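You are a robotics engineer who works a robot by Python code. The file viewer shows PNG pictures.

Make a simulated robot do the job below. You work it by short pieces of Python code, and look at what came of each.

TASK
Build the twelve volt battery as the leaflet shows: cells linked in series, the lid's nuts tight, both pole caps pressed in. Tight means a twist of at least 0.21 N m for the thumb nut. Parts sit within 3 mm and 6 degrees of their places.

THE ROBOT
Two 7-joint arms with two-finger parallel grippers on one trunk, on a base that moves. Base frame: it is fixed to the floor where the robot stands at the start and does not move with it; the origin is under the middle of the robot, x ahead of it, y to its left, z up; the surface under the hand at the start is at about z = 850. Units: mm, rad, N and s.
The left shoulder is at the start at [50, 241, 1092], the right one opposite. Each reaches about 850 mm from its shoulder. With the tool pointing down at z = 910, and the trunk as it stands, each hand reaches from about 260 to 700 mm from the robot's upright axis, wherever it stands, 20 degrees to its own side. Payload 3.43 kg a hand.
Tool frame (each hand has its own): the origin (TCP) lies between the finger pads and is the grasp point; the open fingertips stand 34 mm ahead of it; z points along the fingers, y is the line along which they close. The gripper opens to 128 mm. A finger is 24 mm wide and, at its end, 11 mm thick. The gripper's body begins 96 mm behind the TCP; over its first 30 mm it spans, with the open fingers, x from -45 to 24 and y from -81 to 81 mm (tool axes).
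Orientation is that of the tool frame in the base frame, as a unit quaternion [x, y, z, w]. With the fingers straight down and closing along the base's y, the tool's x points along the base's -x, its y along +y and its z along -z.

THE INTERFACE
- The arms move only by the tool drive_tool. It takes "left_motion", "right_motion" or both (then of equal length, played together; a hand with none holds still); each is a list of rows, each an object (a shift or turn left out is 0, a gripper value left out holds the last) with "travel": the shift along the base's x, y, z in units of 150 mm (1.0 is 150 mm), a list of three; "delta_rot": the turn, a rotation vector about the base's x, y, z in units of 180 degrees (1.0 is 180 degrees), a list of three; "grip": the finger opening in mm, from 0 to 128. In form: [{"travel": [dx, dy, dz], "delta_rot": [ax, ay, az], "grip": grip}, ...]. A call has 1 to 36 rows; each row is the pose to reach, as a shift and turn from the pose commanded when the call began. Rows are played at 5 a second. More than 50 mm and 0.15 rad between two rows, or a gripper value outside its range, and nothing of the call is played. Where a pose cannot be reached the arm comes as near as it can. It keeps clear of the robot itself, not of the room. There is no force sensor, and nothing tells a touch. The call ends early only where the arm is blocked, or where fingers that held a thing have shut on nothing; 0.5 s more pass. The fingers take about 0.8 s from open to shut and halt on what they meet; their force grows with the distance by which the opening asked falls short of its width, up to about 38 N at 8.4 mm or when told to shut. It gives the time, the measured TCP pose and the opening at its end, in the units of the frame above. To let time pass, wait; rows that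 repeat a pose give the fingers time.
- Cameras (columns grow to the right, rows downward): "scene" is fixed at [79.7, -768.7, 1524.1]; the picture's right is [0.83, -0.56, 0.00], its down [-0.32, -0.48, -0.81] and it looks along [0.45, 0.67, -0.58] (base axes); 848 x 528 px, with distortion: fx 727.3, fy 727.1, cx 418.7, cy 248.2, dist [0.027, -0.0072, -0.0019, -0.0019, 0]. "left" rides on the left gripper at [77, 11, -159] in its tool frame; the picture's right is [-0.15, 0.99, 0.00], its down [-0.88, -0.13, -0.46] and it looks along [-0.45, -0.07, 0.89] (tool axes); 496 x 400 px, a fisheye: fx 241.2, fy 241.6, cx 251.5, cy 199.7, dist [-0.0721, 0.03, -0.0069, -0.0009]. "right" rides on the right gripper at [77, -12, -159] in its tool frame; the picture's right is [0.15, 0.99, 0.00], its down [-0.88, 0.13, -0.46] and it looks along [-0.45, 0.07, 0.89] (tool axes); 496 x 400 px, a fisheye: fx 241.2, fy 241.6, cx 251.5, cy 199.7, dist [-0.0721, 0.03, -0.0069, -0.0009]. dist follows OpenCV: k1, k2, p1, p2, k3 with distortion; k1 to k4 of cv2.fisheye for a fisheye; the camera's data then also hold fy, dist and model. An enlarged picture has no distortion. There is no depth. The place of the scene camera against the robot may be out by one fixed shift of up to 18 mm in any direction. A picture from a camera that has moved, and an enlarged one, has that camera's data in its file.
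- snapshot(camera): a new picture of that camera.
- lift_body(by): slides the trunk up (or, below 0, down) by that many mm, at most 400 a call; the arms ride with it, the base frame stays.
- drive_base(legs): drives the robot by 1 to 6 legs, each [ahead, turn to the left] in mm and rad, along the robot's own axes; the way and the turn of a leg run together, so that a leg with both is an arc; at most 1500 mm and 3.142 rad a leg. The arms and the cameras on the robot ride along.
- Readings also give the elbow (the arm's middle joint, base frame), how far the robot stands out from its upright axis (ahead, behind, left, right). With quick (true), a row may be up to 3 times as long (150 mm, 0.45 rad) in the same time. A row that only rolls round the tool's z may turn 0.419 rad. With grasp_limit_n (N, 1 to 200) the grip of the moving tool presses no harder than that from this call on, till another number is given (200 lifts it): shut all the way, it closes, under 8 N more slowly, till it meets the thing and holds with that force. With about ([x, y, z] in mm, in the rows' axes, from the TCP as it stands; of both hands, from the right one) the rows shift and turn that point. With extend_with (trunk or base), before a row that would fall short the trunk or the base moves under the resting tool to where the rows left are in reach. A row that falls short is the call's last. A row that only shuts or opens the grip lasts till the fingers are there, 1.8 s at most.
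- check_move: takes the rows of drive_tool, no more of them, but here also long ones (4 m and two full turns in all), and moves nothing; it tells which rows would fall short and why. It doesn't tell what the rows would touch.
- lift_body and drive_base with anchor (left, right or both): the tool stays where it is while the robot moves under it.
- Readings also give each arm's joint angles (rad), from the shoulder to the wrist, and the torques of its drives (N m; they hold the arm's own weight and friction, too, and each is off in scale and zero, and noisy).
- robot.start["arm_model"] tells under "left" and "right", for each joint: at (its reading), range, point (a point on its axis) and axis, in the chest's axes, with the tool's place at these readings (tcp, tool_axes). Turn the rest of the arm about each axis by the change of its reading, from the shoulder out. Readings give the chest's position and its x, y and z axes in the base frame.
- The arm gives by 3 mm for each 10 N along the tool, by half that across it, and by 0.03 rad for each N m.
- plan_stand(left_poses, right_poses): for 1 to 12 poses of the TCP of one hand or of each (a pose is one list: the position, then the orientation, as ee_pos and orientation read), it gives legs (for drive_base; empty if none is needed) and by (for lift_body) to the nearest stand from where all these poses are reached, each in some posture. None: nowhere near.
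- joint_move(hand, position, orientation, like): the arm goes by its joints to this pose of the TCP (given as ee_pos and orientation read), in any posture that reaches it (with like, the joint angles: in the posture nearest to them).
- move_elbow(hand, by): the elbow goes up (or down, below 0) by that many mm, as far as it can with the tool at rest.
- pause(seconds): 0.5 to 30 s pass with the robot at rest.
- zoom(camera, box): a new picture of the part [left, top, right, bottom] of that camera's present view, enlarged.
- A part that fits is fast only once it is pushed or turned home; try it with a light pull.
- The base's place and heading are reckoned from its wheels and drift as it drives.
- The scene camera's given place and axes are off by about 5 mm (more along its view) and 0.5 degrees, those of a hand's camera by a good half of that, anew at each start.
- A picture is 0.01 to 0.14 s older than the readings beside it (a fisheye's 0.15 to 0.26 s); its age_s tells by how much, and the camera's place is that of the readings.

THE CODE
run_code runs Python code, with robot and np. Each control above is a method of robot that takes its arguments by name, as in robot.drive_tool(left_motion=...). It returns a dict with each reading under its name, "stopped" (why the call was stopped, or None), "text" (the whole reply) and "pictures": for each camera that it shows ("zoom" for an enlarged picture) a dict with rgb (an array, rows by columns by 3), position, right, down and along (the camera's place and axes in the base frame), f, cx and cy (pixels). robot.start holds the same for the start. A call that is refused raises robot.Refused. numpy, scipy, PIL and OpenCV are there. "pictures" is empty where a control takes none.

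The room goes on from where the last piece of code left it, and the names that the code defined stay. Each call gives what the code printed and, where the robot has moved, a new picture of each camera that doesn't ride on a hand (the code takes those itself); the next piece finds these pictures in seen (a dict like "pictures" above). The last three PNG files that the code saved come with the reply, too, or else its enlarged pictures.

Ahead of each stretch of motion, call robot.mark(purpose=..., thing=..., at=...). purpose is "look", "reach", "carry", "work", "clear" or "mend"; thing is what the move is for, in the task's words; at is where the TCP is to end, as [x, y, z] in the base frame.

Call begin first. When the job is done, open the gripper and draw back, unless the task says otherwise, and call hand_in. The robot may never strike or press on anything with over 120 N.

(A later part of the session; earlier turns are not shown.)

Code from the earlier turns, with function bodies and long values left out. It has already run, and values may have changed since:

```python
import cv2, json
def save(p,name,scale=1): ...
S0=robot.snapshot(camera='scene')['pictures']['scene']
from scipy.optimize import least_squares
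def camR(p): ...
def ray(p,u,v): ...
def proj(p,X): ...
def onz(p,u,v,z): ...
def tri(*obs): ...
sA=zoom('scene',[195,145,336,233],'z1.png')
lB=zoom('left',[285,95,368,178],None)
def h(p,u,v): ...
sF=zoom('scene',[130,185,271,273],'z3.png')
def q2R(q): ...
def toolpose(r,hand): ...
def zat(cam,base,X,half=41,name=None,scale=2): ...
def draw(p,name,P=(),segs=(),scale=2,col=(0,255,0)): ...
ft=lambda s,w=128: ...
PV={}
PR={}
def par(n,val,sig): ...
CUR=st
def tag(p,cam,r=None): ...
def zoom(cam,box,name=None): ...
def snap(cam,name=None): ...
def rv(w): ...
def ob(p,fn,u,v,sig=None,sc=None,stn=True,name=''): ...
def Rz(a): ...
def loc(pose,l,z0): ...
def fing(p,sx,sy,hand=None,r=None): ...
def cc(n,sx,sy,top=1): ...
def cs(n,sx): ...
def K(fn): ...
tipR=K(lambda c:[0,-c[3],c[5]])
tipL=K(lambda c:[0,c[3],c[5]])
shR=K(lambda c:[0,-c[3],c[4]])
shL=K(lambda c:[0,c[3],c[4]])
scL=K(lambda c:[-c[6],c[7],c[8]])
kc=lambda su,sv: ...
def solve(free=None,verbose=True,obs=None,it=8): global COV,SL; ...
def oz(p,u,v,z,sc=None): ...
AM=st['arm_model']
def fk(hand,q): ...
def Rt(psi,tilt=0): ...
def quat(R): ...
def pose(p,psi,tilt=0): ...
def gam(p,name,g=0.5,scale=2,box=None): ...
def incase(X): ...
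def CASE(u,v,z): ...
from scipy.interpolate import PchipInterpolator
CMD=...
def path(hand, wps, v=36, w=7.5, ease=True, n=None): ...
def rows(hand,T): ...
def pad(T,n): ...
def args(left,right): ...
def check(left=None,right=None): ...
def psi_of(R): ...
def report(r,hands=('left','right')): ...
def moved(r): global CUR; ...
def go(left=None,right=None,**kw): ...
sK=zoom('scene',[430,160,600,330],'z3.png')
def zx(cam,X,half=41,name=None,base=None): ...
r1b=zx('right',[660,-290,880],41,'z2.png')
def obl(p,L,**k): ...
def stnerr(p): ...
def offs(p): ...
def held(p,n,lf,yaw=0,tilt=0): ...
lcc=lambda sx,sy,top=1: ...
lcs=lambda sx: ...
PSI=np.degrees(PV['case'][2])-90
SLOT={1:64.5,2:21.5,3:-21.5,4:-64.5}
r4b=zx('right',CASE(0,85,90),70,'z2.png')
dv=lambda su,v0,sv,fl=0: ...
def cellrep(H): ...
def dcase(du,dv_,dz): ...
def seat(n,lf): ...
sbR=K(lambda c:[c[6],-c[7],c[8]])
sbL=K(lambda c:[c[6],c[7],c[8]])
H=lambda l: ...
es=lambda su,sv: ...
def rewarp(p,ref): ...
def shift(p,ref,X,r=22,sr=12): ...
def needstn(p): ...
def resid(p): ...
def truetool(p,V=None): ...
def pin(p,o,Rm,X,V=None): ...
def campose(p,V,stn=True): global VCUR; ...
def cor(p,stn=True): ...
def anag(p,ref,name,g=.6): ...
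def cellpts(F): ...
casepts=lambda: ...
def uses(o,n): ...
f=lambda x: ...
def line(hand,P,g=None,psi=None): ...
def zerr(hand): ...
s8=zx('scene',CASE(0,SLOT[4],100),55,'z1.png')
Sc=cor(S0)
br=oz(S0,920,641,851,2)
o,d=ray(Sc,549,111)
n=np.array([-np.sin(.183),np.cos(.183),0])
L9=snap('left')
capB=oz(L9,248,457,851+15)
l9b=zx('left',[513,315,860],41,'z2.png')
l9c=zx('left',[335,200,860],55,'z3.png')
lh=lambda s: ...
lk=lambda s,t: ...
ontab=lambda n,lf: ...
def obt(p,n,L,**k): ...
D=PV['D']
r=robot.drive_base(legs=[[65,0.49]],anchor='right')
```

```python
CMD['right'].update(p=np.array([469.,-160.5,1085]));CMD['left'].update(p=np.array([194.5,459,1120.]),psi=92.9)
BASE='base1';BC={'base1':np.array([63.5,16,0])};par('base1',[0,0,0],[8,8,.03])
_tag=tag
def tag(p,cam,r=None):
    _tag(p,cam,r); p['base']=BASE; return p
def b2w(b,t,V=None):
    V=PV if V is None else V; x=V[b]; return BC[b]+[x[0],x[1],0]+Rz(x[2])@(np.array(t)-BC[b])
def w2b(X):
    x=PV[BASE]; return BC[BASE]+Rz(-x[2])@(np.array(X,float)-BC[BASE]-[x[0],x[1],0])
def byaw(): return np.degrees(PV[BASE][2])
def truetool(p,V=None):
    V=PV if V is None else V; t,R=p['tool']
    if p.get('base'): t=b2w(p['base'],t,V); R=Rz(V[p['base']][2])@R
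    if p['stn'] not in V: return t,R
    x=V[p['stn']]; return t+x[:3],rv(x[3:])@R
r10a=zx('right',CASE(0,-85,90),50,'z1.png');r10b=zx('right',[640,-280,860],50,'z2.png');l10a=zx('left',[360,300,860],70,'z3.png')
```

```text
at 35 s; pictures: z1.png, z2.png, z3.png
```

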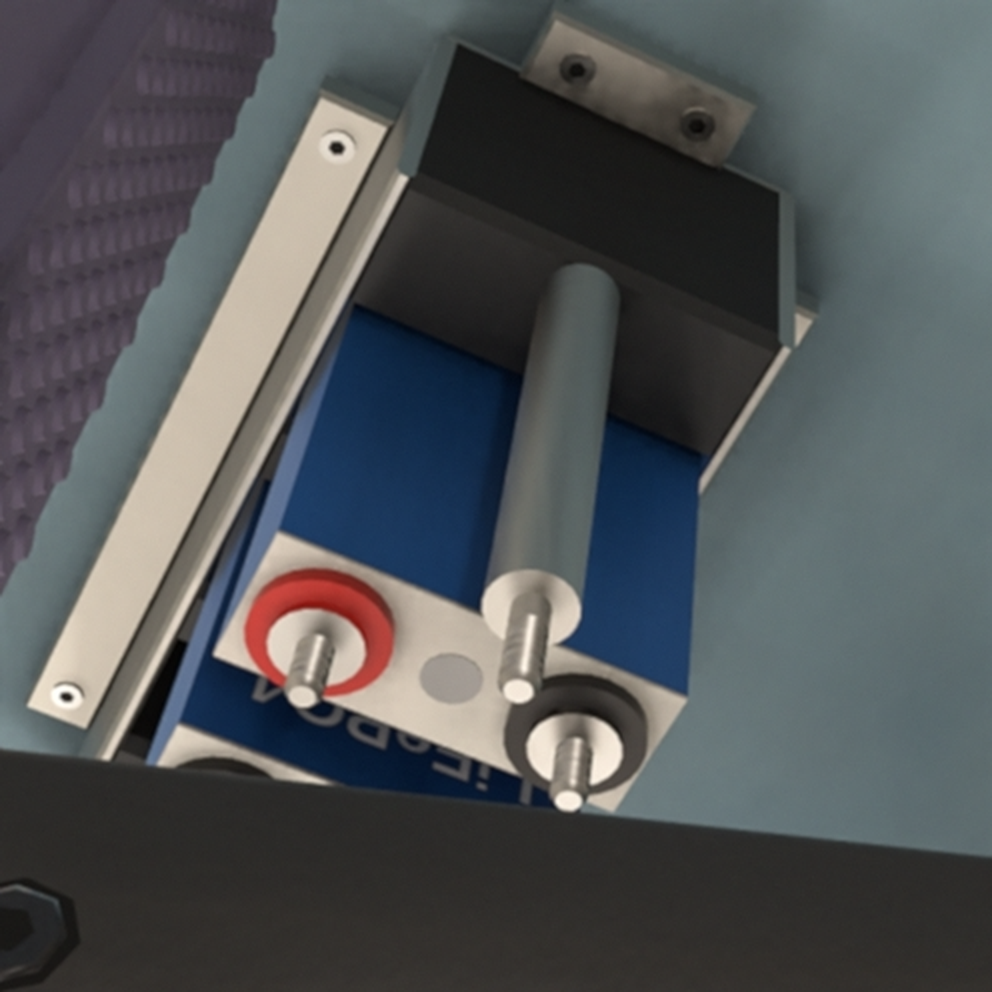

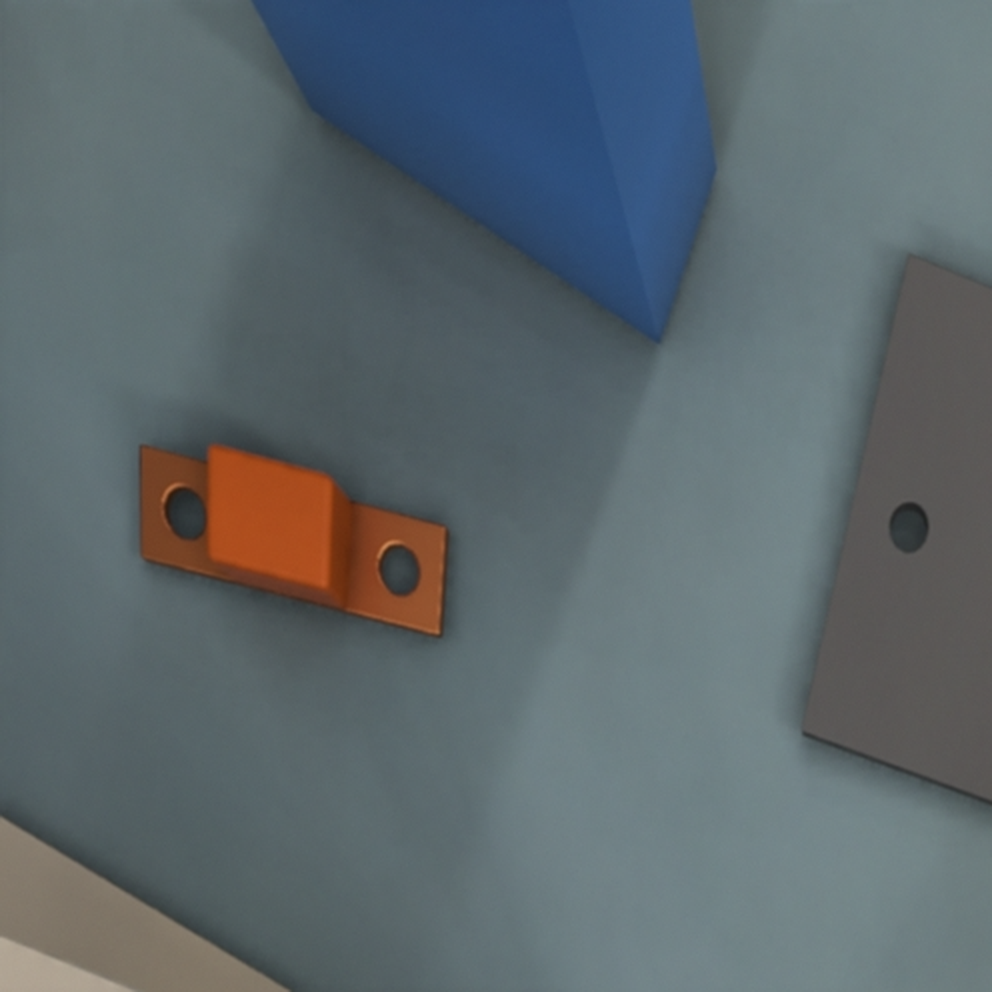

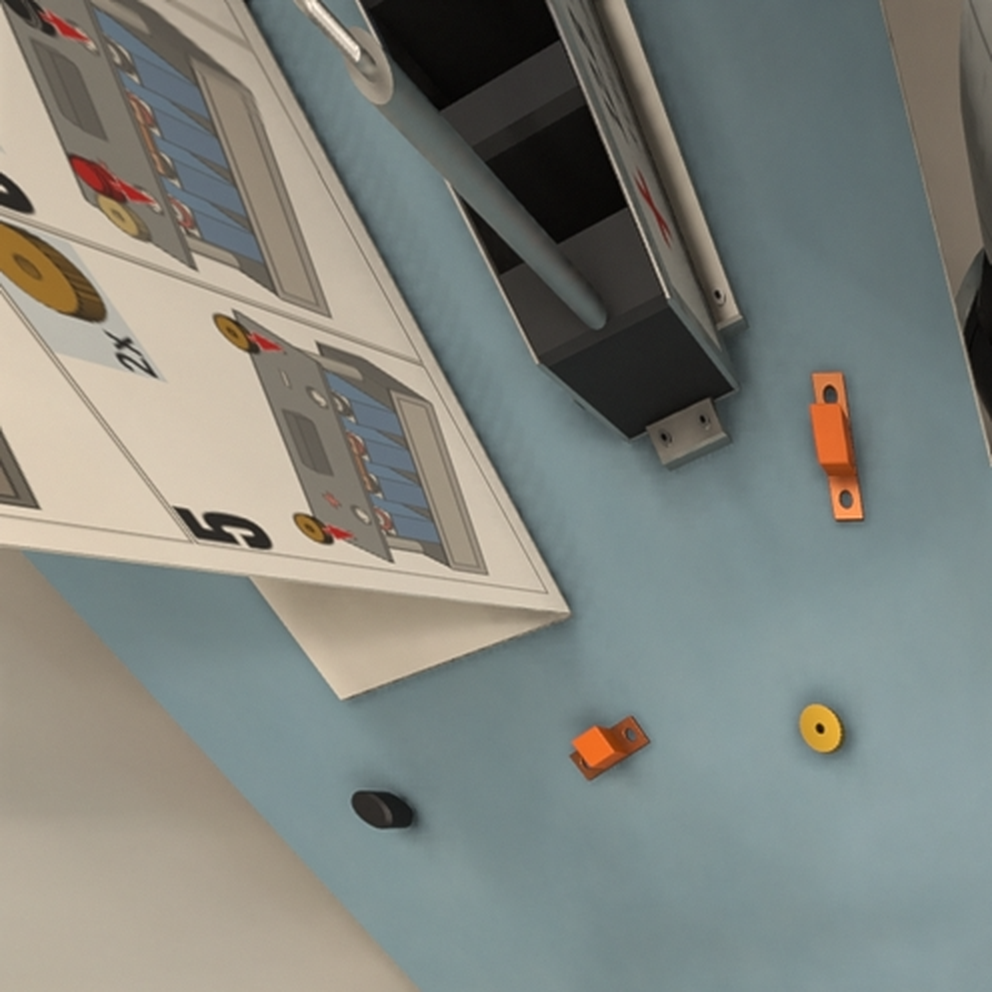

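```python
obl(r10a,[(tipR,517,690),(shR,531,609),(sbR,337,147.5),(sbL,67,695),(es(1,-1),577,69),(es(-1,-1),697,124),(kc(1,-1),399,171),(kc(-1,-1),794,348),(seat(4,lcs(-1)),302,698),(seat(4,lcs(1)),568,801),(seat(4,lcs(0)),451,678),(seat(4,lcc(-1,1)),279,531),(seat(4,lcc(1,1)),688,697),(seat(4,lcc(-1,-1)),213,655),(seat(4,lcc(1,-1)),613,811),(seat(3,lcc(1,-1)),178,724)])
obt(r10b,'K3',[(lh(-1),398.5,568),(lh(1),185,511),(lk(-1,-1),445,527),(lk(-1,1),439,633),(lk(1,-1),141,445),(lk(1,1),141,555)])
obl(r10b,[(cc('C',-1,1,0),659,344),(cc('C',-1,-1,0),717,169),(cc('C',1,1,0),312,107)])
obl(l10a,[(scL,718.5,297),(es(-1,1),704,419),(es(1,1),666,437),(shL,369,66),(kc(-1,1),669,294),(kc(1,1),536,362)])
obt(l10a,'K1',[(lh(-1),830,394),(lh(1),846,498)]);obt(l10a,'K2',[(lh(-1),629.5,734)])
solve(verbose=['base1','S4','K3','cam_left','cam_right','zt','C','D',r10a['stn'],l10a['stn']],it=5)
def path(hand,wps,v=36,w=7.5,ease=True,n=None,soft=True):
    c=CMD[hand]; W=[np.r_[c['p'],c['psi'],c['g'],c['tilt']]]
    for x in wps:
        l=W[-1]; x=list(x)+[None]*(4-len(x))
        W.append(np.r_[l[:3] if x[0] is None else np.array(x[0],float), l[3] if x[1] is None else x[1], l[4] if x[2] is None else x[2], l[5] if x[3] is None else x[3]])
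    W=np.array(W)
    cost=lambda D: np.maximum(np.maximum(np.linalg.norm(D[:,:3],axis=1)/v,np.hypot(D[:,3],D[:,5])/w),np.abs(D[:,4])/40)+1e-9
    s=np.r_[0,np.cumsum(cost(np.diff(W,axis=0)))]
    F=PchipInterpolator(s,W)(np.linspace(0,s[-1],600)); S=np.r_[0,np.cumsum(cost(np.diff(F,axis=0)))]
    def wts(n):
        a=np.ones(n)
        if ease:
            for i,x in enumerate([.5,.85][:n]): a[i]=x
            for i,x in enumerate(([.02,.15,.4,.75] if soft else [.4,.75])[:n]): a[-1-i]=min(x,a[-1-i])
        return a
    if n is None:
        n=1
        while wts(n).sum()<S[-1]: n+=1
    a=np.cumsum(wts(n)); a=a/a[-1]*S[-1]
    return np.array([np.interp(a,S,F[:,j]) for j in range(6)]).T
D=PV['D'];d=w2b([D[0],D[1],0]);psiD=np.degrees(D[2])-270-byaw();print(d,psiD)
TD=path('right',[([570,-255,1085],-232,None),([720,-268,1075],-222,None),([d[0]-6,d[1]-4,1052],psiD,None),([d[0],d[1],1032],psiD,None)])
print(TD);check(right=TD)
s=w2b(CASE(0,SLOT[2],0))
T=path('right',[([570,-255,1085],-232,None),([d[0],d[1],1040],psiD,None),([d[0],d[1],964],psiD,None),([d[0]-10,d[1]-10,1100],psiD,None),([600,-265,1140],-150,None),([s[0],s[1],1155],PSI,None),([s[0],s[1],965],PSI,None)],v=49,w=8.4,ease=False)
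print(len(T));check(right=T);
```

```text
cam_left [-0.2987 -0.9596 -0.5351  0.0044 -0.0017  0.0006] +- [0.463 0.413 1.007 0.002 0.002 0.001]
cam_right [ 5.0353 -0.7439  2.1541  0.0027  0.0008  0.0018] +- [0.376 0.297 0.897 0.001 0.002 0.001]
zt [850.9382] +- [0.831]
C [ 672.3516 -312.8666    0.1965] +- [0.592 0.602 0.003]
D [ 801.2998 -226.8527    0.8846] +- [0.798 0.731 0.004]
S4 [ -0.5853 -63.6139  -0.0028   3.0328] +- [0.125 0.265 0.004 0.28 ]
K3 [ 676.8845 -235.7394    0.4619] +- [0.594 0.589 0.003]
base1 [-0.3589  0.4869  0.0022] +- [1.277 1.568 0.003]
stn_right15 [ 0.1519 -1.0622 -0.0463  0.0013 -0.0002 -0.0005] +- [1.254 1.234 0.591 0.002 0.002 0.002]
stn_left15 [-0.1645  1.0793 -0.0584 -0.0004  0.0003  0.0013] +- [1.262 1.24  1.097 0.002 0.003 0.002]
rms 0.59466538192591
[ 801.13 -228.94    0.  ] -219.44182744023377
[[ 478.34 -175.   1085.   -239.18   94.      0.  ]
 [ 495.43 -198.82 1085.   -237.74   94.      0.  ]
 [ 518.26 -224.64 1085.   -235.91   94.      0.  ]
 [ 545.46 -245.7  1085.   -233.82   94.      0.  ]
 [ 578.   -256.41 1084.95 -231.41   94.      0.  ]
 [ 612.14 -261.23 1083.91 -228.86   94.      0.  ]
 [ 646.4  -264.67 1081.91 -226.37   94.      0.  ]
 [ 680.7  -266.96 1079.15 -224.1    94.      0.  ]
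 [ 715.   -267.98 1075.6  -222.22   94.      0.  ]
 [ 748.03 -260.78 1070.74 -220.86   94.      0.  ]
 [ 777.4  -244.58 1062.93 -219.83   94.      0.  ]
 [ 796.07 -232.35 1050.59 -219.44   94.      0.  ]
 [ 800.12 -229.73 1037.72 -219.44   94.      0.  ]
 [ 801.02 -229.03 1032.68 -219.44   94.      0.  ]
 [ 801.13 -228.94 1032.   -219.44   94.      0.  ]]
every row is in reach
34
right hand would fall short: row 22 (row 22: joint 1, 6 at its end (1 is at the shoulder); short by 9.0 mm and 0.052 rad; another posture of the arm reaches the last pose; with extend_with the robot looks for a place from which the rows are in reach)
at 35 s; pictures: scene
```

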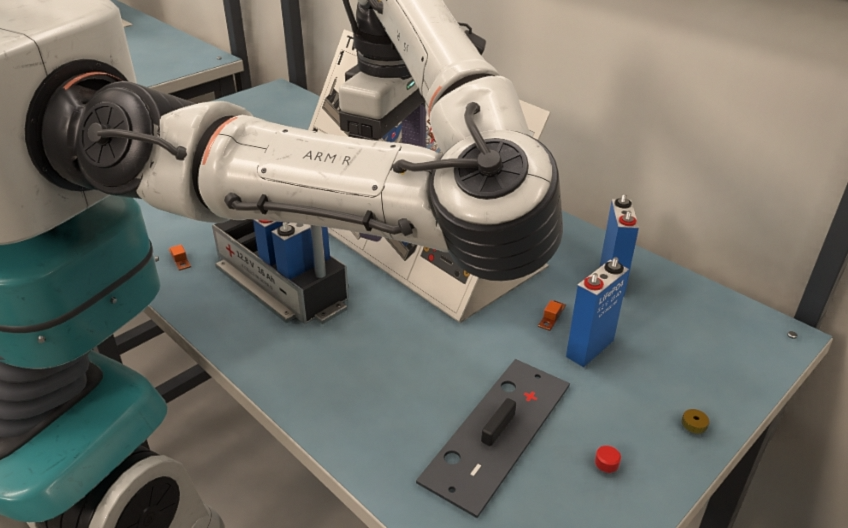

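```python
def chest(): return np.array(CUR['chest position']),np.array(CUR['chest axes']).T
def ik(hand,p,R,q0,ch=None,margin=0.02):
    c,Rc_=ch or chest(); rg=np.array(AM[hand]['range']); pl=Rc_.T@(np.array(p)-c); Rl=Rc_.T@R
    q0=np.clip(q0,rg[:,0]+margin+1e-4,rg[:,1]-margin-1e-4)
    def f(q):
        t,Rr,_=fk(hand,q); return np.r_[t-pl,300*cv2.Rodrigues(Rr@Rl.T)[0].ravel(),0.5*(q-q0)]
    r=least_squares(f,q0,bounds=(rg[:,0]+margin,rg[:,1]-margin),max_nfev=60)
    return r.x,np.linalg.norm(r.fun[:6]),c+Rc_@fk(hand,r.x)[2][3]
q=np.array(CUR['right_joint angles'])
for i,x in enumerate(T):
    q,e_,el=ik('right',x[:3],Rt(x[3],x[5]),q); print(i+1,x[:4],q,round(e_,1),el)
```

```text
1 [ 496.31 -200.31 1085.   -237.57] [ 2.56  1.64 -2.12  2.25 -1.33  1.94  2.16] 0.0 [ 367.28 -446.94 1207.02]
2 [ 528.35 -236.31 1085.   -234.99] [ 2.46  1.68 -2.02  2.12 -1.41  1.98  1.93] 0.0 [ 358.04 -451.37 1197.64]
3 [ 571.64 -254.99 1085.   -231.89] [ 2.45  1.63 -2.07  1.94 -1.47  1.94  1.73] 0.0 [ 368.05 -446.6  1209.99]
4 [ 619.79 -252.22 1083.01 -228.97] [ 2.43  1.49 -2.16  1.75 -1.46  1.83  1.59] 0.0 [ 391.32 -431.28 1240.07]
5 [ 667.62 -247.24 1078.75 -226.32] [ 2.39  1.34 -2.25  1.54 -1.4   1.7   1.44] 0.0 [ 416.45 -407.01 1271.41]
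6 [ 715.11 -241.29 1072.39 -223.81] [ 2.3   1.17 -2.31  1.3  -1.3   1.59  1.28] 0.0 [ 444.18 -371.49 1296.55]
7 [ 761.95 -234.79 1062.73 -221.4 ] [ 2.14  1.   -2.31  1.   -1.19  1.53  1.09] 0.0 [ 475.11 -325.37 1302.61]
8 [ 801.13 -228.94 1039.5  -219.44] [ 1.93  0.85 -2.24  0.67 -1.12  1.52  0.9 ] 0.0 [ 504.   -275.62 1281.21]
9 [ 801.13 -228.94  991.22 -219.44] [ 1.85  0.87 -2.25  0.71 -1.1   1.42  0.91] 0.0 [ 506.56 -278.4  1262.94]
10 [ 800.24 -230.12  985.07 -219.44] [ 1.84  0.87 -2.25  0.72 -1.1   1.41  0.92] 0.0 [ 506.26 -280.23 1260.61]
11 [ 797.79 -233.06 1033.2  -219.44] [ 1.9   0.89 -2.13  0.71 -1.21  1.53  0.93] 0.0 [ 501.72 -286.22 1273.47]
12 [ 794.25 -236.6  1081.22 -219.44] [ 1.99  0.87 -2.15  0.68 -1.21  1.63  0.91] 0.0 [ 498.08 -283.53 1293.21]
13 [ 773.61 -244.75 1113.37 -215.1 ] [ 2.09  0.95 -2.11  0.81 -1.29  1.7   0.9 ] 0.0 [ 483.29 -309.32 1304.25]
14 [ 749.78 -249.72 1121.08 -206.82] [ 2.19  1.04 -2.14  0.99 -1.31  1.72  0.83] 0.0 [ 466.28 -337.07 1307.19]
15 [ 727.53 -253.47 1125.65 -198.55] [ 2.3   1.11 -2.2   1.13 -1.32  1.73  0.75] 0.0 [ 450.72 -358.31 1308.12]
16 [ 705.84 -256.59 1128.97 -190.27] [ 2.4   1.17 -2.26  1.26 -1.32  1.75  0.66] 0.0 [ 436.16 -376.25 1306.41]
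17 [ 684.37 -259.26 1131.62 -181.99] [ 2.51  1.23 -2.32  1.37 -1.33  1.77  0.57] 0.0 [ 422.29 -391.84 1302.78]
18 [ 662.94 -261.51 1133.87 -173.71] [ 2.63  1.28 -2.4   1.47 -1.34  1.8   0.47] 0.0 [ 409.06 -405.57 1297.43]
19 [ 641.39 -263.31 1135.93 -165.44] [ 2.77  1.33 -2.49  1.57 -1.34  1.83  0.38] 0.0 [ 396.59 -417.72 1290.18]
20 [ 619.5  -264.57 1137.99 -157.16] [ 2.85  1.4  -2.5   1.66 -1.37  1.9   0.29] 0.0 [ 388.13 -428.17 1273.24]
21 [ 596.88 -264.75 1140.34 -148.88] [ 2.95  1.47 -2.51  1.75 -1.38  1.98  0.2 ] 0.0 [ 381.49 -435.91 1254.94]
22 [ 573.75 -251.48 1142.65 -140.6 ] [ 2.95  1.48 -2.49  1.84 -1.35  1.99  0.15] 6.0 [ 381.01 -436.49 1253.  ]
23 [ 550.53 -225.07 1144.68 -132.33] [ 2.95  1.48 -2.45  1.95 -1.28  1.99  0.13] 1.7 [ 380.76 -436.49 1254.1 ]
24 [ 527.26 -190.5  1146.55 -124.05] [ 2.95  1.41 -2.46  2.05 -1.19  1.91  0.12] 0.0 [ 382.81 -431.29 1274.96]
25 [ 503.96 -150.13 1148.29 -115.78] [ 2.95  1.27 -2.49  2.12 -1.08  1.77  0.09] 0.0 [ 384.83 -417.35 1314.85]
26 [ 481.66 -107.34 1149.87 -107.87] [ 2.95  1.08 -2.52  2.17 -0.96  1.6   0.03] 0.0 [ 382.88 -390.68 1366.53]
27 [ 460.63  -63.9  1151.3  -100.42] [ 2.94  0.86 -2.54  2.18 -0.82  1.42 -0.06] 0.0 [ 374.14 -350.08 1419.38]
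28 [ 440.57  -20.   1152.61  -93.32] [ 2.94  0.64 -2.53  2.16 -0.68  1.27 -0.18] 0.0 [ 359.42 -299.89 1462.65]
29 [ 421.31   24.27 1153.82  -86.51] [ 2.92  0.45 -2.49  2.12 -0.53  1.17 -0.3 ] 0.0 [ 343.69 -248.24 1490.41]
30 [ 402.85   68.87 1154.93  -79.98] [ 2.89  0.29 -2.43  2.04 -0.43  1.13 -0.4 ] 0.0 [ 333.03 -201.11 1503.36]
31 [ 401.69   71.8  1109.86  -79.57] [ 2.8   0.27 -2.44  2.12 -0.52  0.99 -0.33] 0.0 [ 353.07 -184.42 1495.51]
32 [ 401.69   71.8  1061.57  -79.57] [ 2.68  0.27 -2.44  2.18 -0.66  0.87 -0.22] 0.0 [ 381.51 -166.5  1479.83]
33 [ 401.69   71.8  1013.29  -79.57] [ 2.54  0.25 -2.45  2.21 -0.85  0.76 -0.07] 0.0 [ 410.89 -145.05 1457.38]
34 [401.69  71.8  965.   -79.57] [ 2.41  0.2  -2.49  2.22 -1.03  0.66  0.07] 0.0 [ 432.8  -117.52 1432.53]
at 35 s; pictures: none, as the robot has not moved
```

```python
go(right=TD)
r11a=zx('right',[D[0],D[1],945],55,'z1.png');R11=snap('right','z2.png')
```

```text
right pos [ 799.4 -229.5 1033. ] err [-1.73 -0.56  1.  ] roterr(deg) [ 0.11 -0.04  0.07] w 93.4 
   q [1.885, 0.888, -2.107, 0.707, -1.223, 1.536, 0.932] tau [12.76, -3.45, 3.25, -1.8, -0.01, -0.04, 0.06] elbow [502.5, -285.6, 1273.6]
clock 38.6 stopped None chest [61.0, 15.2, 1216.4] base [63.5, 16.0, 0.486]
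at 39 s; pictures: scene, z1.png, z2.png
```

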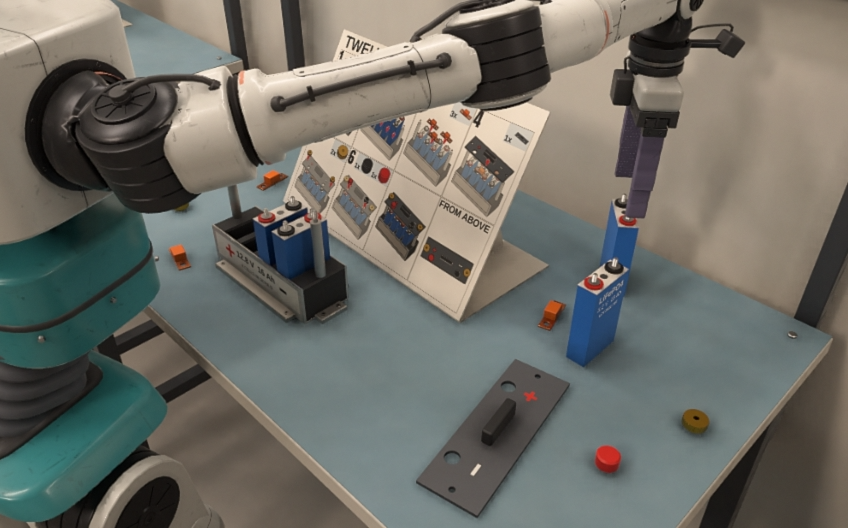

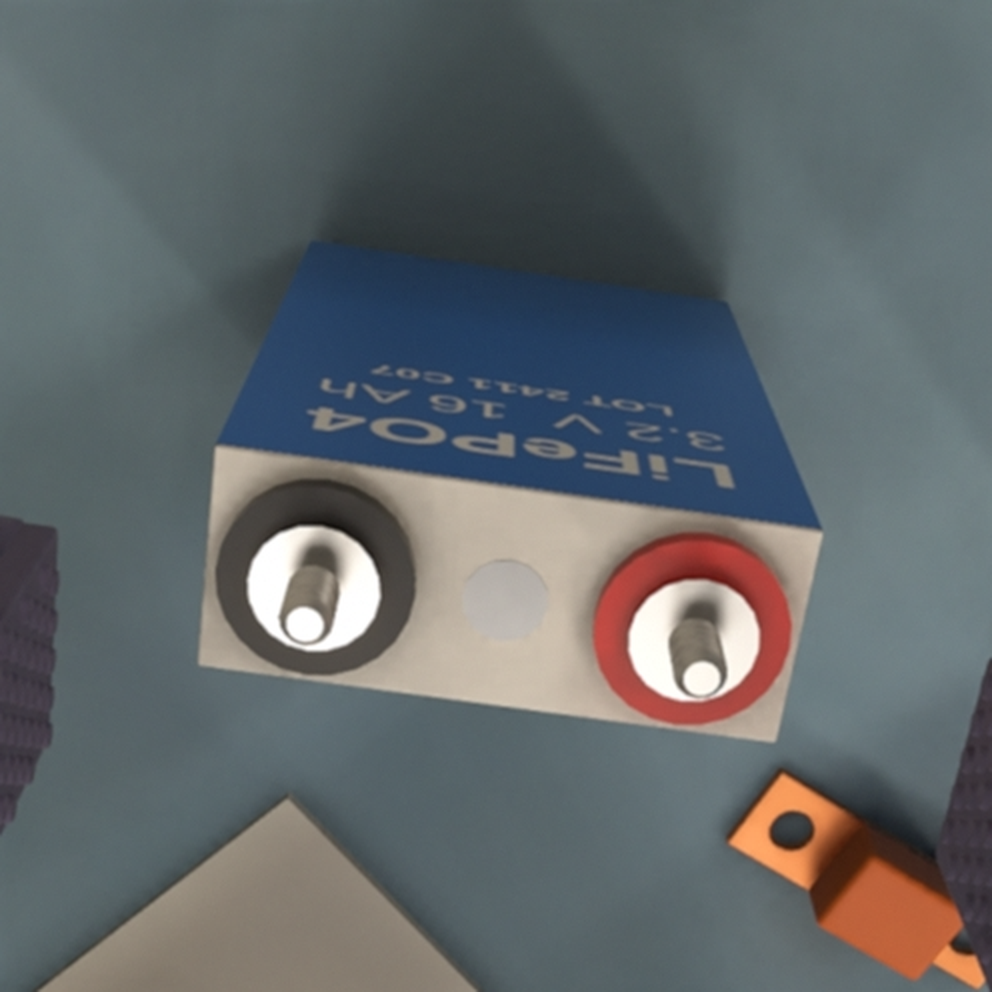

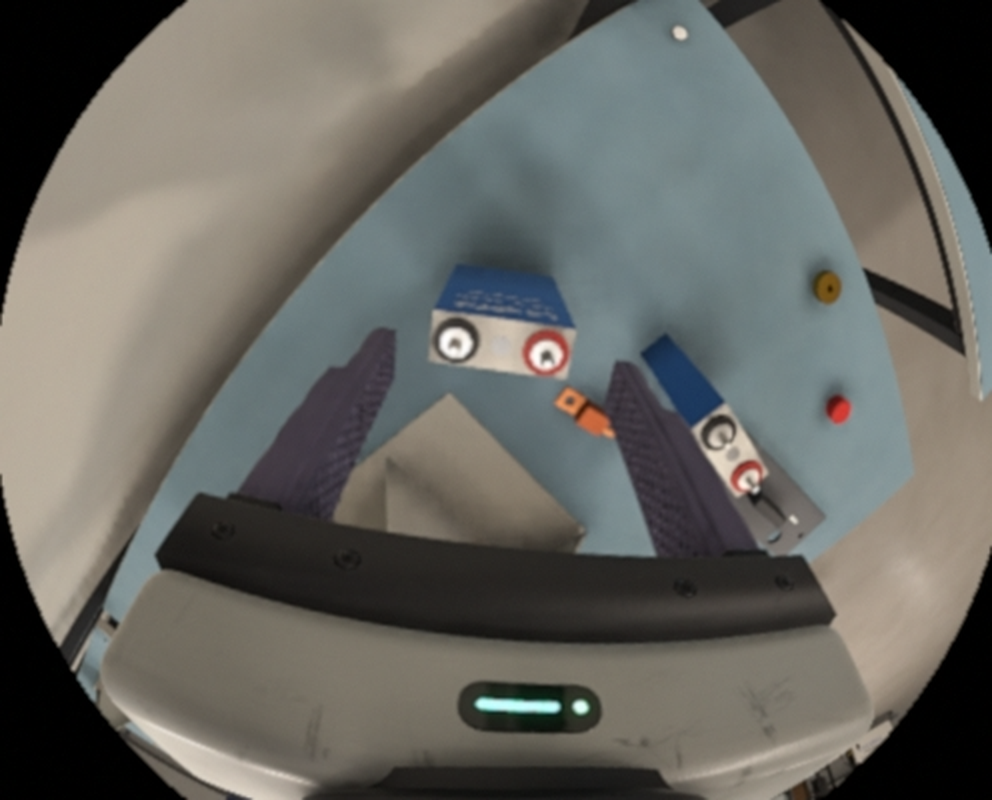

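```python
obl(r11a,[(cs('D',1),304,624),(cs('D',-1),701,678),(cs('D',0),504.5,600.5),(cc('D',1,-1),217,445),(cc('D',-1,-1),822,531),(cc('D',1,1),199,664),(cc('D',-1,1),775,743),(cc('D',1,-1,0),311,240),(cc('D',-1,-1,0),726,302)])
obt(r11a,'K3',[(lh(1),791,830),(lk(1,-1),782,773),(lk(1,1),728,841)])
solve(verbose=['base1','cam_right','D',r11a['stn']],it=3)
e,er=offs(r11a);print(e,er)
D=PV['D'];tg=np.array([D[0],D[1],965])-e; ps=np.degrees(D[2])-270-er[2]
T=path('right',[([tg[0],tg[1],1010],ps,94),(tg,ps,88)],v=25,soft=False)
T=np.vstack([T,np.r_[tg,ps,0,0]])
r=go(right=T)
s=w2b(CASE(0,SLOT[2],0))-[.5,-.5,0];PS=np.degrees(PV['case'][2])-90-byaw()
T=path('right',[([tg[0],tg[1],995],None,None),([tg[0]-18,tg[1]-10,1085],ps+3,None),([690,-250,1122],-185,None),([570,-228,1112],-142,None),([480,-100,1142],-104,None),([s[0]+12,s[1]-22,1146],PS-3,None),([s[0],s[1],1118],PS,None),([s[0],s[1],1036],None,None)],w=8)
print(T);check(right=T);
```

```text
cam_right [ 5.062  -0.7477  2.1677  0.0026  0.0008  0.0019] +- [0.364 0.285 0.884 0.001 0.002 0.001]
D [ 801.2497 -226.7581    0.885 ] +- [0.713 0.711 0.003]
base1 [0.1083 0.2391 0.0022] +- [1.082 1.43  0.002]
stn_right16 [ 0.7125 -0.2486 -0.0908  0.0004  0.0008 -0.0002] +- [1.053 1.075 0.65  0.002 0.002 0.002]
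rms 0.5884431458093383
[-0.37  1.06  0.91] [0.13 0.   0.19]
right pos [ 800.8 -228.6  963. ] err [-0.82 -0.78 -1.09] roterr(deg) [-0.22  0.08  0.11] w 69.9 
   q [1.738, 0.894, -2.087, 0.716, -1.208, 1.405, 0.934] tau [13.02, -1.81, 2.93, -2.1, -0.13, -0.1, 0.06] elbow [505.3, -282.5, 1241.4]
clock 41.0 stopped None chest [60.9, 15.2, 1216.4] base [63.5, 16.0, 0.486]
[[ 801.62 -227.82  981.53 -219.48    0.      0.  ]
 [ 800.92 -228.34 1011.13 -219.38    0.      0.  ]
 [ 796.15 -231.58 1045.5  -218.63    0.      0.  ]
 [ 786.91 -236.55 1078.69 -217.08    0.      0.  ]
 [ 764.38 -242.22 1101.19 -210.97    0.      0.  ]
 [ 741.58 -245.82 1111.64 -203.22    0.      0.  ]
 [ 719.64 -248.36 1118.16 -195.47    0.      0.  ]
 [ 697.78 -249.85 1121.67 -187.72    0.      0.  ]
 [ 675.48 -249.64 1121.62 -179.97    0.      0.  ]
 [ 653.13 -247.73 1119.88 -172.22    0.      0.  ]
 [ 631.   -244.37 1117.34 -164.47    0.      0.  ]
 [ 609.3  -239.72 1114.72 -156.73    0.      0.  ]
 [ 588.24 -233.97 1112.7  -148.98    0.      0.  ]
 [ 568.04 -227.23 1112.03 -141.23    0.      0.  ]
 [ 549.31 -213.39 1115.29 -133.48    0.      0.  ]
 [ 531.62 -191.17 1121.97 -125.73    0.      0.  ]
 [ 514.31 -163.17 1130.09 -118.04    0.      0.  ]
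 [ 497.92 -133.26 1137.34 -110.99    0.      0.  ]
 [ 481.56 -102.82 1141.83 -104.56    0.      0.  ]
 [ 465.72  -71.8  1143.26  -99.01    0.      0.  ]
 [ 451.63  -39.93 1144.37  -94.3     0.      0.  ]
 [ 438.28   -7.73 1145.22  -90.05    0.      0.  ]
 [ 424.81   24.43 1145.8   -86.      0.      0.  ]
 [ 410.     55.66 1144.33  -81.89    0.      0.  ]
 [ 400.71   72.5  1116.9   -79.6     0.      0.  ]
 [ 400.71   72.5  1082.03  -79.6     0.      0.  ]
 [ 400.71   72.5  1055.88  -79.6     0.      0.  ]
 [ 400.71   72.5  1041.93  -79.6     0.      0.  ]
 [ 400.71   72.5  1036.7   -79.6     0.      0.  ]
 [ 400.71   72.5  1036.    -79.6     0.      0.  ]]
every row is in reach
at 41 s; pictures: scene
```

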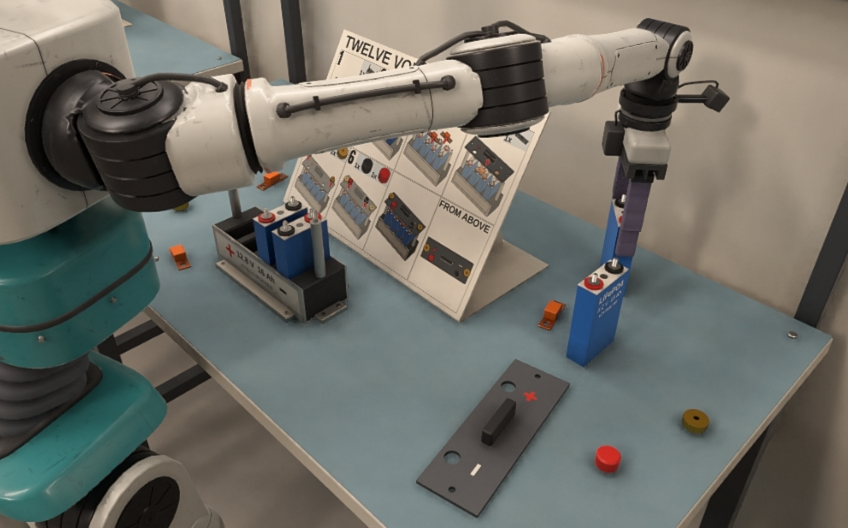

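```python
robot.mark(purpose='carry',thing='cell',at=[float(s[0]),float(s[1]),966.])
go(right=T)
r12a=zx('right',CASE(0,SLOT[2]+12,110),80,'z1.png')
r12b=zx('right',CASE(0,95,90),55,'z2.png')
s12=zx('scene',CASE(0,SLOT[2],125),55,'z3.png')
```

```text
right pos [ 401.    72.2 1034.4] err [ 0.29 -0.3  -1.6 ] roterr(deg) [ 0.15  0.18 -0.09] w 69.9 
   q [2.162, 0.564, -1.977, 2.204, -1.192, 1.237, 0.206] tau [10.28, 0.14, 5.21, -2.46, -0.04, -0.03, 0.04] elbow [492.2, -199.1, 1362.5]
clock 47.3 stopped None chest [61.3, 15.3, 1216.3] base [63.5, 16.0, 0.486]
at 47 s; pictures: scene, z1.png, z2.png, z3.png
```

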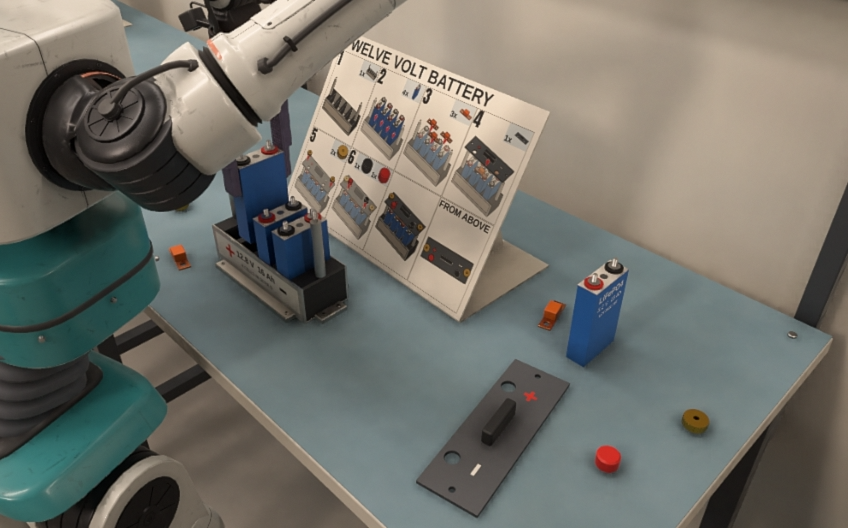

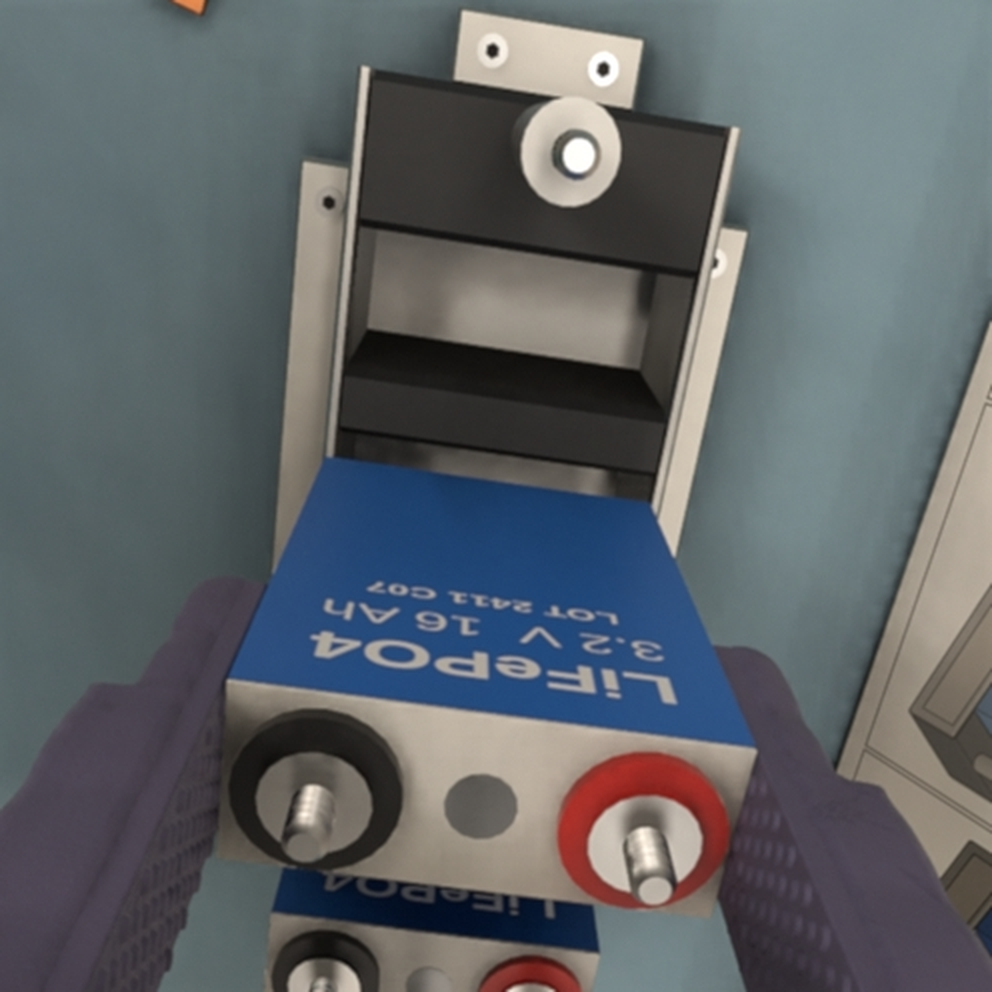

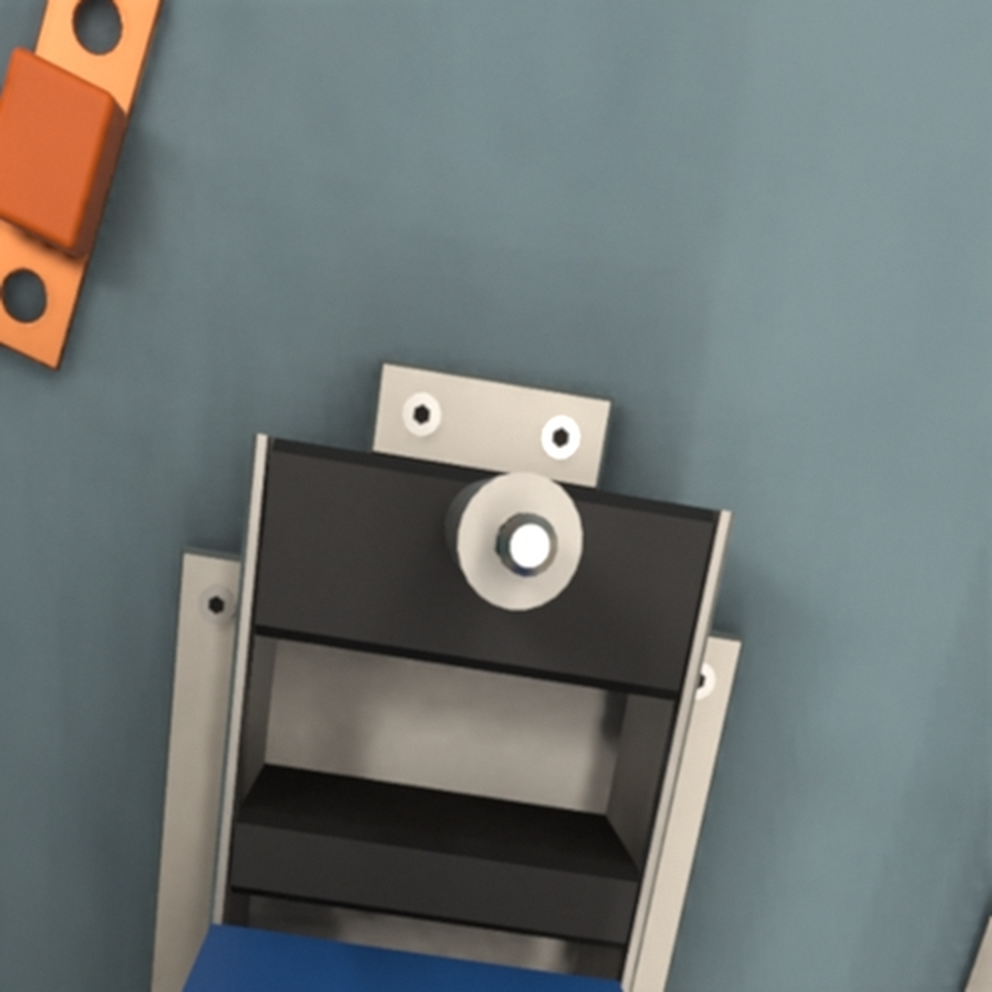

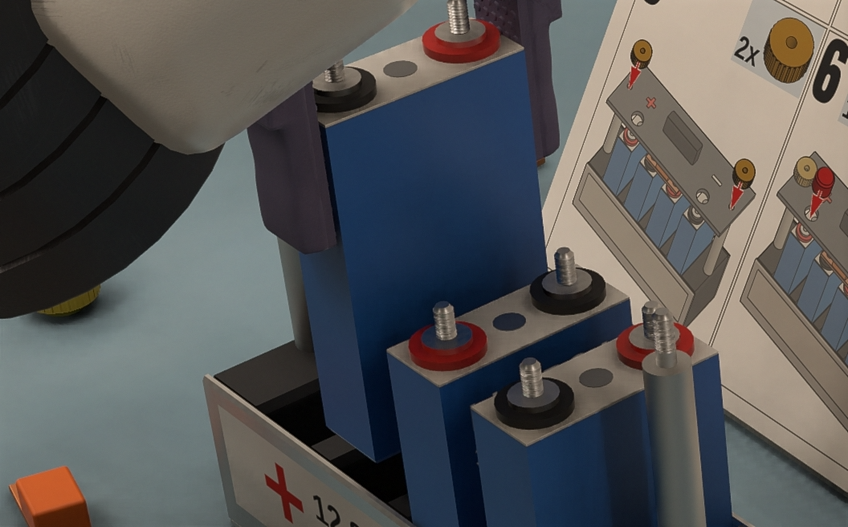

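```python
par('hD',[0,0,5,0,0,0],[1,3,3,.01,.005,.01])
H=lambda l:held(r12a,'hD',l)
obl(r12a,[(H(lcs(-1)),302,846),(H(lcs(1)),655,891),(H(lcs(0)),480.5,806),(H(lcc(-1,1)),229,678),(H(lcc(1,1)),757,748),(H(lcc(-1,-1)),218,857),(H(lcc(1,-1)),709,917),(H(lcc(-1,1,0)),328,456),(H(lcc(1,1,0)),650,502),
 (tipL,578,155),(shL,571,151.5),(kc(-1,1),361,66),(kc(1,1),740,128),(scL,329,202),(es(-1,1),492,50),(es(1,1),603,69),(dv(-1,43,1,1),368,328),(dv(1,43,1,1),639,370),(seat(4,lcc(1,-1)),271,911),(seat(4,lcc(-1,-1)),599,953)])
obt(r12b,'K1',[(lh(-1),24,295)])
obl(s12,[(H(lcs(0)),400,68.5),(H(lcc(-1,-1)),327,127),(H(lcc(1,-1)),524,47),(H(lcc(-1,-1,0)),376,463),(H(lcc(-1,1,0)),326,427),(seat(3,lcs(0)),509,322),(seat(4,lcs(0)),595.5,378)])
solve(verbose=['base1','cam_right','hD',r12a['stn']],it=3)
b,t,yw=cellrep(H)
```

```text
cam_right [ 5.1088 -0.6868  2.1105  0.0027  0.0003  0.0018] +- [0.346 0.27  0.844 0.001 0.002 0.001]
base1 [-0.0686 -0.2762  0.0028] +- [0.908 1.209 0.002]
hD [-0.0908 -0.6816  5.9461  0.0042  0.0001  0.0012] +- [0.151 0.299 0.772 0.002 0.002 0.003]
stn_right18 [-0.4548 -0.764   2.2985 -0.0005  0.0017  0.0004] +- [0.862 0.893 0.573 0.002 0.001 0.002]
rms 0.5937089243914315
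bottom [-1.6  20.9  73.25] top [ -1.08  20.06 191.98] yaw 0.02908959871088889
at 47 s; pictures: none, as the robot has not moved
```

```python
def insert_cell(n,b,t):
    c=CMD['right']['p'];p1=c+dcase(-b[0],SLOT[n]-b[1],0); z0=b[2]
    go(right=line('right',[p1+[0,0,z-z0] for z in (68,63,58,53,50)]))
    if zerr('right')<1.5:
        p2=p1+dcase((b[0]-t[0])*.3,(b[1]-t[1])*.3,0)
        go(right=line('right',[p2+[0,0,z-z0] for z in (40,26,13,5,2)]))
        return zerr('right')<3
    return False
ok=insert_cell(2,b,t)
s13=zx('scene',CASE(0,0,110),55,'z1.png')
C=PV['C'];d=w2b([C[0],C[1],0]);psiC=np.degrees(C[2])-90-byaw();c=CMD['right']['p']
TC=path('right',[([c[0],c[1],1025],None,None),([c[0]+14,c[1]-30,1068],None,None),([480,-105,1074],None,None),([585,-255,1068],None,None),([d[0]-8,d[1]+4,1050],psiC,None),([d[0],d[1],1032],psiC,None)]);TC[:,4]=94
print(ok,TC);check(right=TC);
```

```text
right pos [ 400.4   72.1 1012.4] err [-1.77 -1.28 -0.35] roterr(deg) [ 0.15  0.18 -0.09] w 69.9 
   q [2.135, 0.546, -2.032, 2.215, -1.251, 1.182, 0.227] tau [10.24, -0.36, 5.45, -2.38, 0.17, 0.11, -0.06] elbow [496.3, -194.9, 1357.4]
clock 48.5 stopped None chest [61.2, 15.3, 1216.1] base [63.5, 16.0, 0.486]
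right pos [400.7  73.1 965.1] err [-1.27 -0.5   0.35] roterr(deg) [ 0.09 -0.07 -0.01] w 69.9 
   q [2.039, 0.504, -2.103, 2.22, -1.398, 1.105, 0.297] tau [8.98, 0.25, 3.54, -1.2, -0.08, -0.19, -0.06] elbow [506.7, -177.8, 1333.6]
clock 49.8 stopped None chest [60.8, 15.2, 1216.3] base [63.5, 16.0, 0.486]
True [[ 401.97   73.6   982.22  -79.6    94.      0.  ]
 [ 401.97   73.6  1011.92  -79.6    94.      0.  ]
 [ 405.01   67.17 1045.4   -79.6    94.      0.  ]
 [ 415.8    43.98 1067.94  -79.6    94.      0.  ]
 [ 429.3    11.9  1070.83  -79.6    94.      0.  ]
 [ 442.22  -20.52 1072.47  -79.6    94.      0.  ]
 [ 455.49  -52.82 1073.43  -79.6    94.      0.  ]
 [ 469.76  -84.7  1073.91  -79.6    94.      0.  ]
 [ 485.83 -115.72 1073.97  -79.6    94.      0.  ]
 [ 503.13 -146.06 1073.56  -79.6    94.      0.  ]
 [ 521.56 -175.73 1072.72  -79.6    94.      0.  ]
 [ 541.43 -204.43 1071.48  -79.6    94.      0.  ]
 [ 563.13 -231.75 1069.85  -79.6    94.      0.  ]
 [ 587.14 -257.02 1067.81  -79.6    94.      0.  ]
 [ 614.25 -278.8  1064.68  -79.4    94.      0.  ]
 [ 642.82 -297.99 1058.89  -79.07   94.      0.  ]
 [ 663.86 -310.39 1049.74  -78.91   94.      0.  ]
 [ 669.74 -313.42 1037.6   -78.91   94.      0.  ]
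 [ 671.33 -314.13 1032.66  -78.91   94.      0.  ]
 [ 671.54 -314.22 1032.    -78.91   94.      0.  ]]
every row is in reach
at 50 s; pictures: scene, z1.png
```

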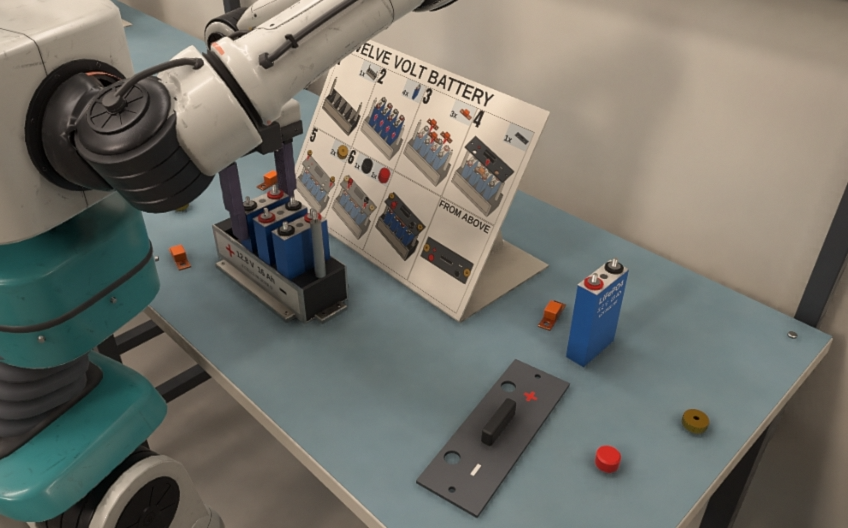

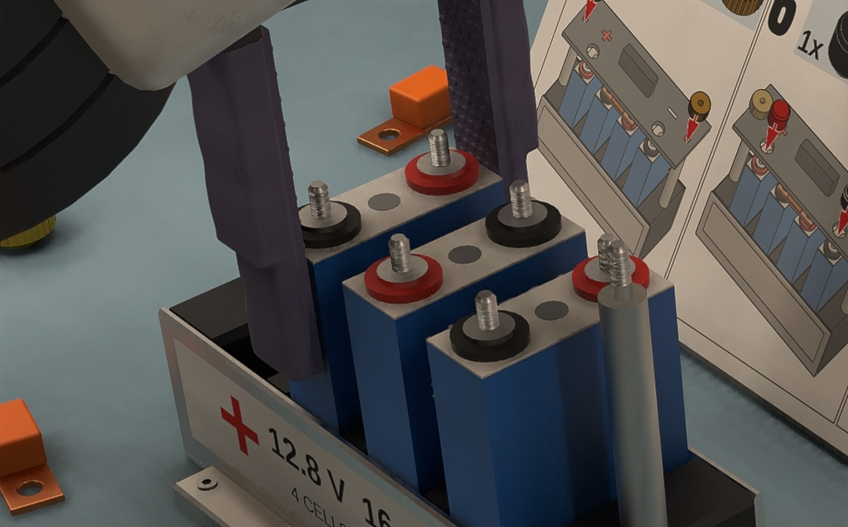

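```python
robot.mark(purpose='clear',thing='cell',at=(c+[0,0,85]).tolist())
go(right=line('right',[c],g=94))
robot.mark(purpose='reach',thing='cell',at=[float(d[0]),float(d[1]),965.])
go(right=TC)
r14a=zx('right',[C[0],C[1],945],55,'z1.png');r14b=zx('right',[677,-236,860],41,'z2.png');r14c=zx('right',[615,-465,860],60,'z3.png')
```

```text
right pos [399.9  73.2 963.8] err [-2.07 -0.4  -0.95] roterr(deg) [ 0.16  0.01 -0.01] w 94.1 
   q [2.035, 0.504, -2.107, 2.22, -1.405, 1.1, 0.3] tau [9.76, -0.63, 4.24, -0.8, -0.09, -0.04, 0.04] elbow [504.2, -173.2, 1332.4]
clock 50.9 stopped None chest [61.0, 15.2, 1216.1] base [63.5, 16.0, 0.486]
right pos [ 671.2 -315.2 1032.3] err [-0.34 -0.98  0.3 ] roterr(deg) [ 0.15  0.18 -0.21] w 94.1 
   q [2.124, 1.501, -2.002, 1.48, -1.541, 1.695, -1.304] tau [6.52, -7.12, 5.67, 0.33, -0.07, 0.04, 0.05] elbow [396.9, -428.1, 1228.7]
clock 55.1 stopped None chest [61.0, 15.2, 1216.2] base [63.5, 16.0, 0.486]
at 55 s; pictures: scene, z1.png, z2.png, z3.png
```

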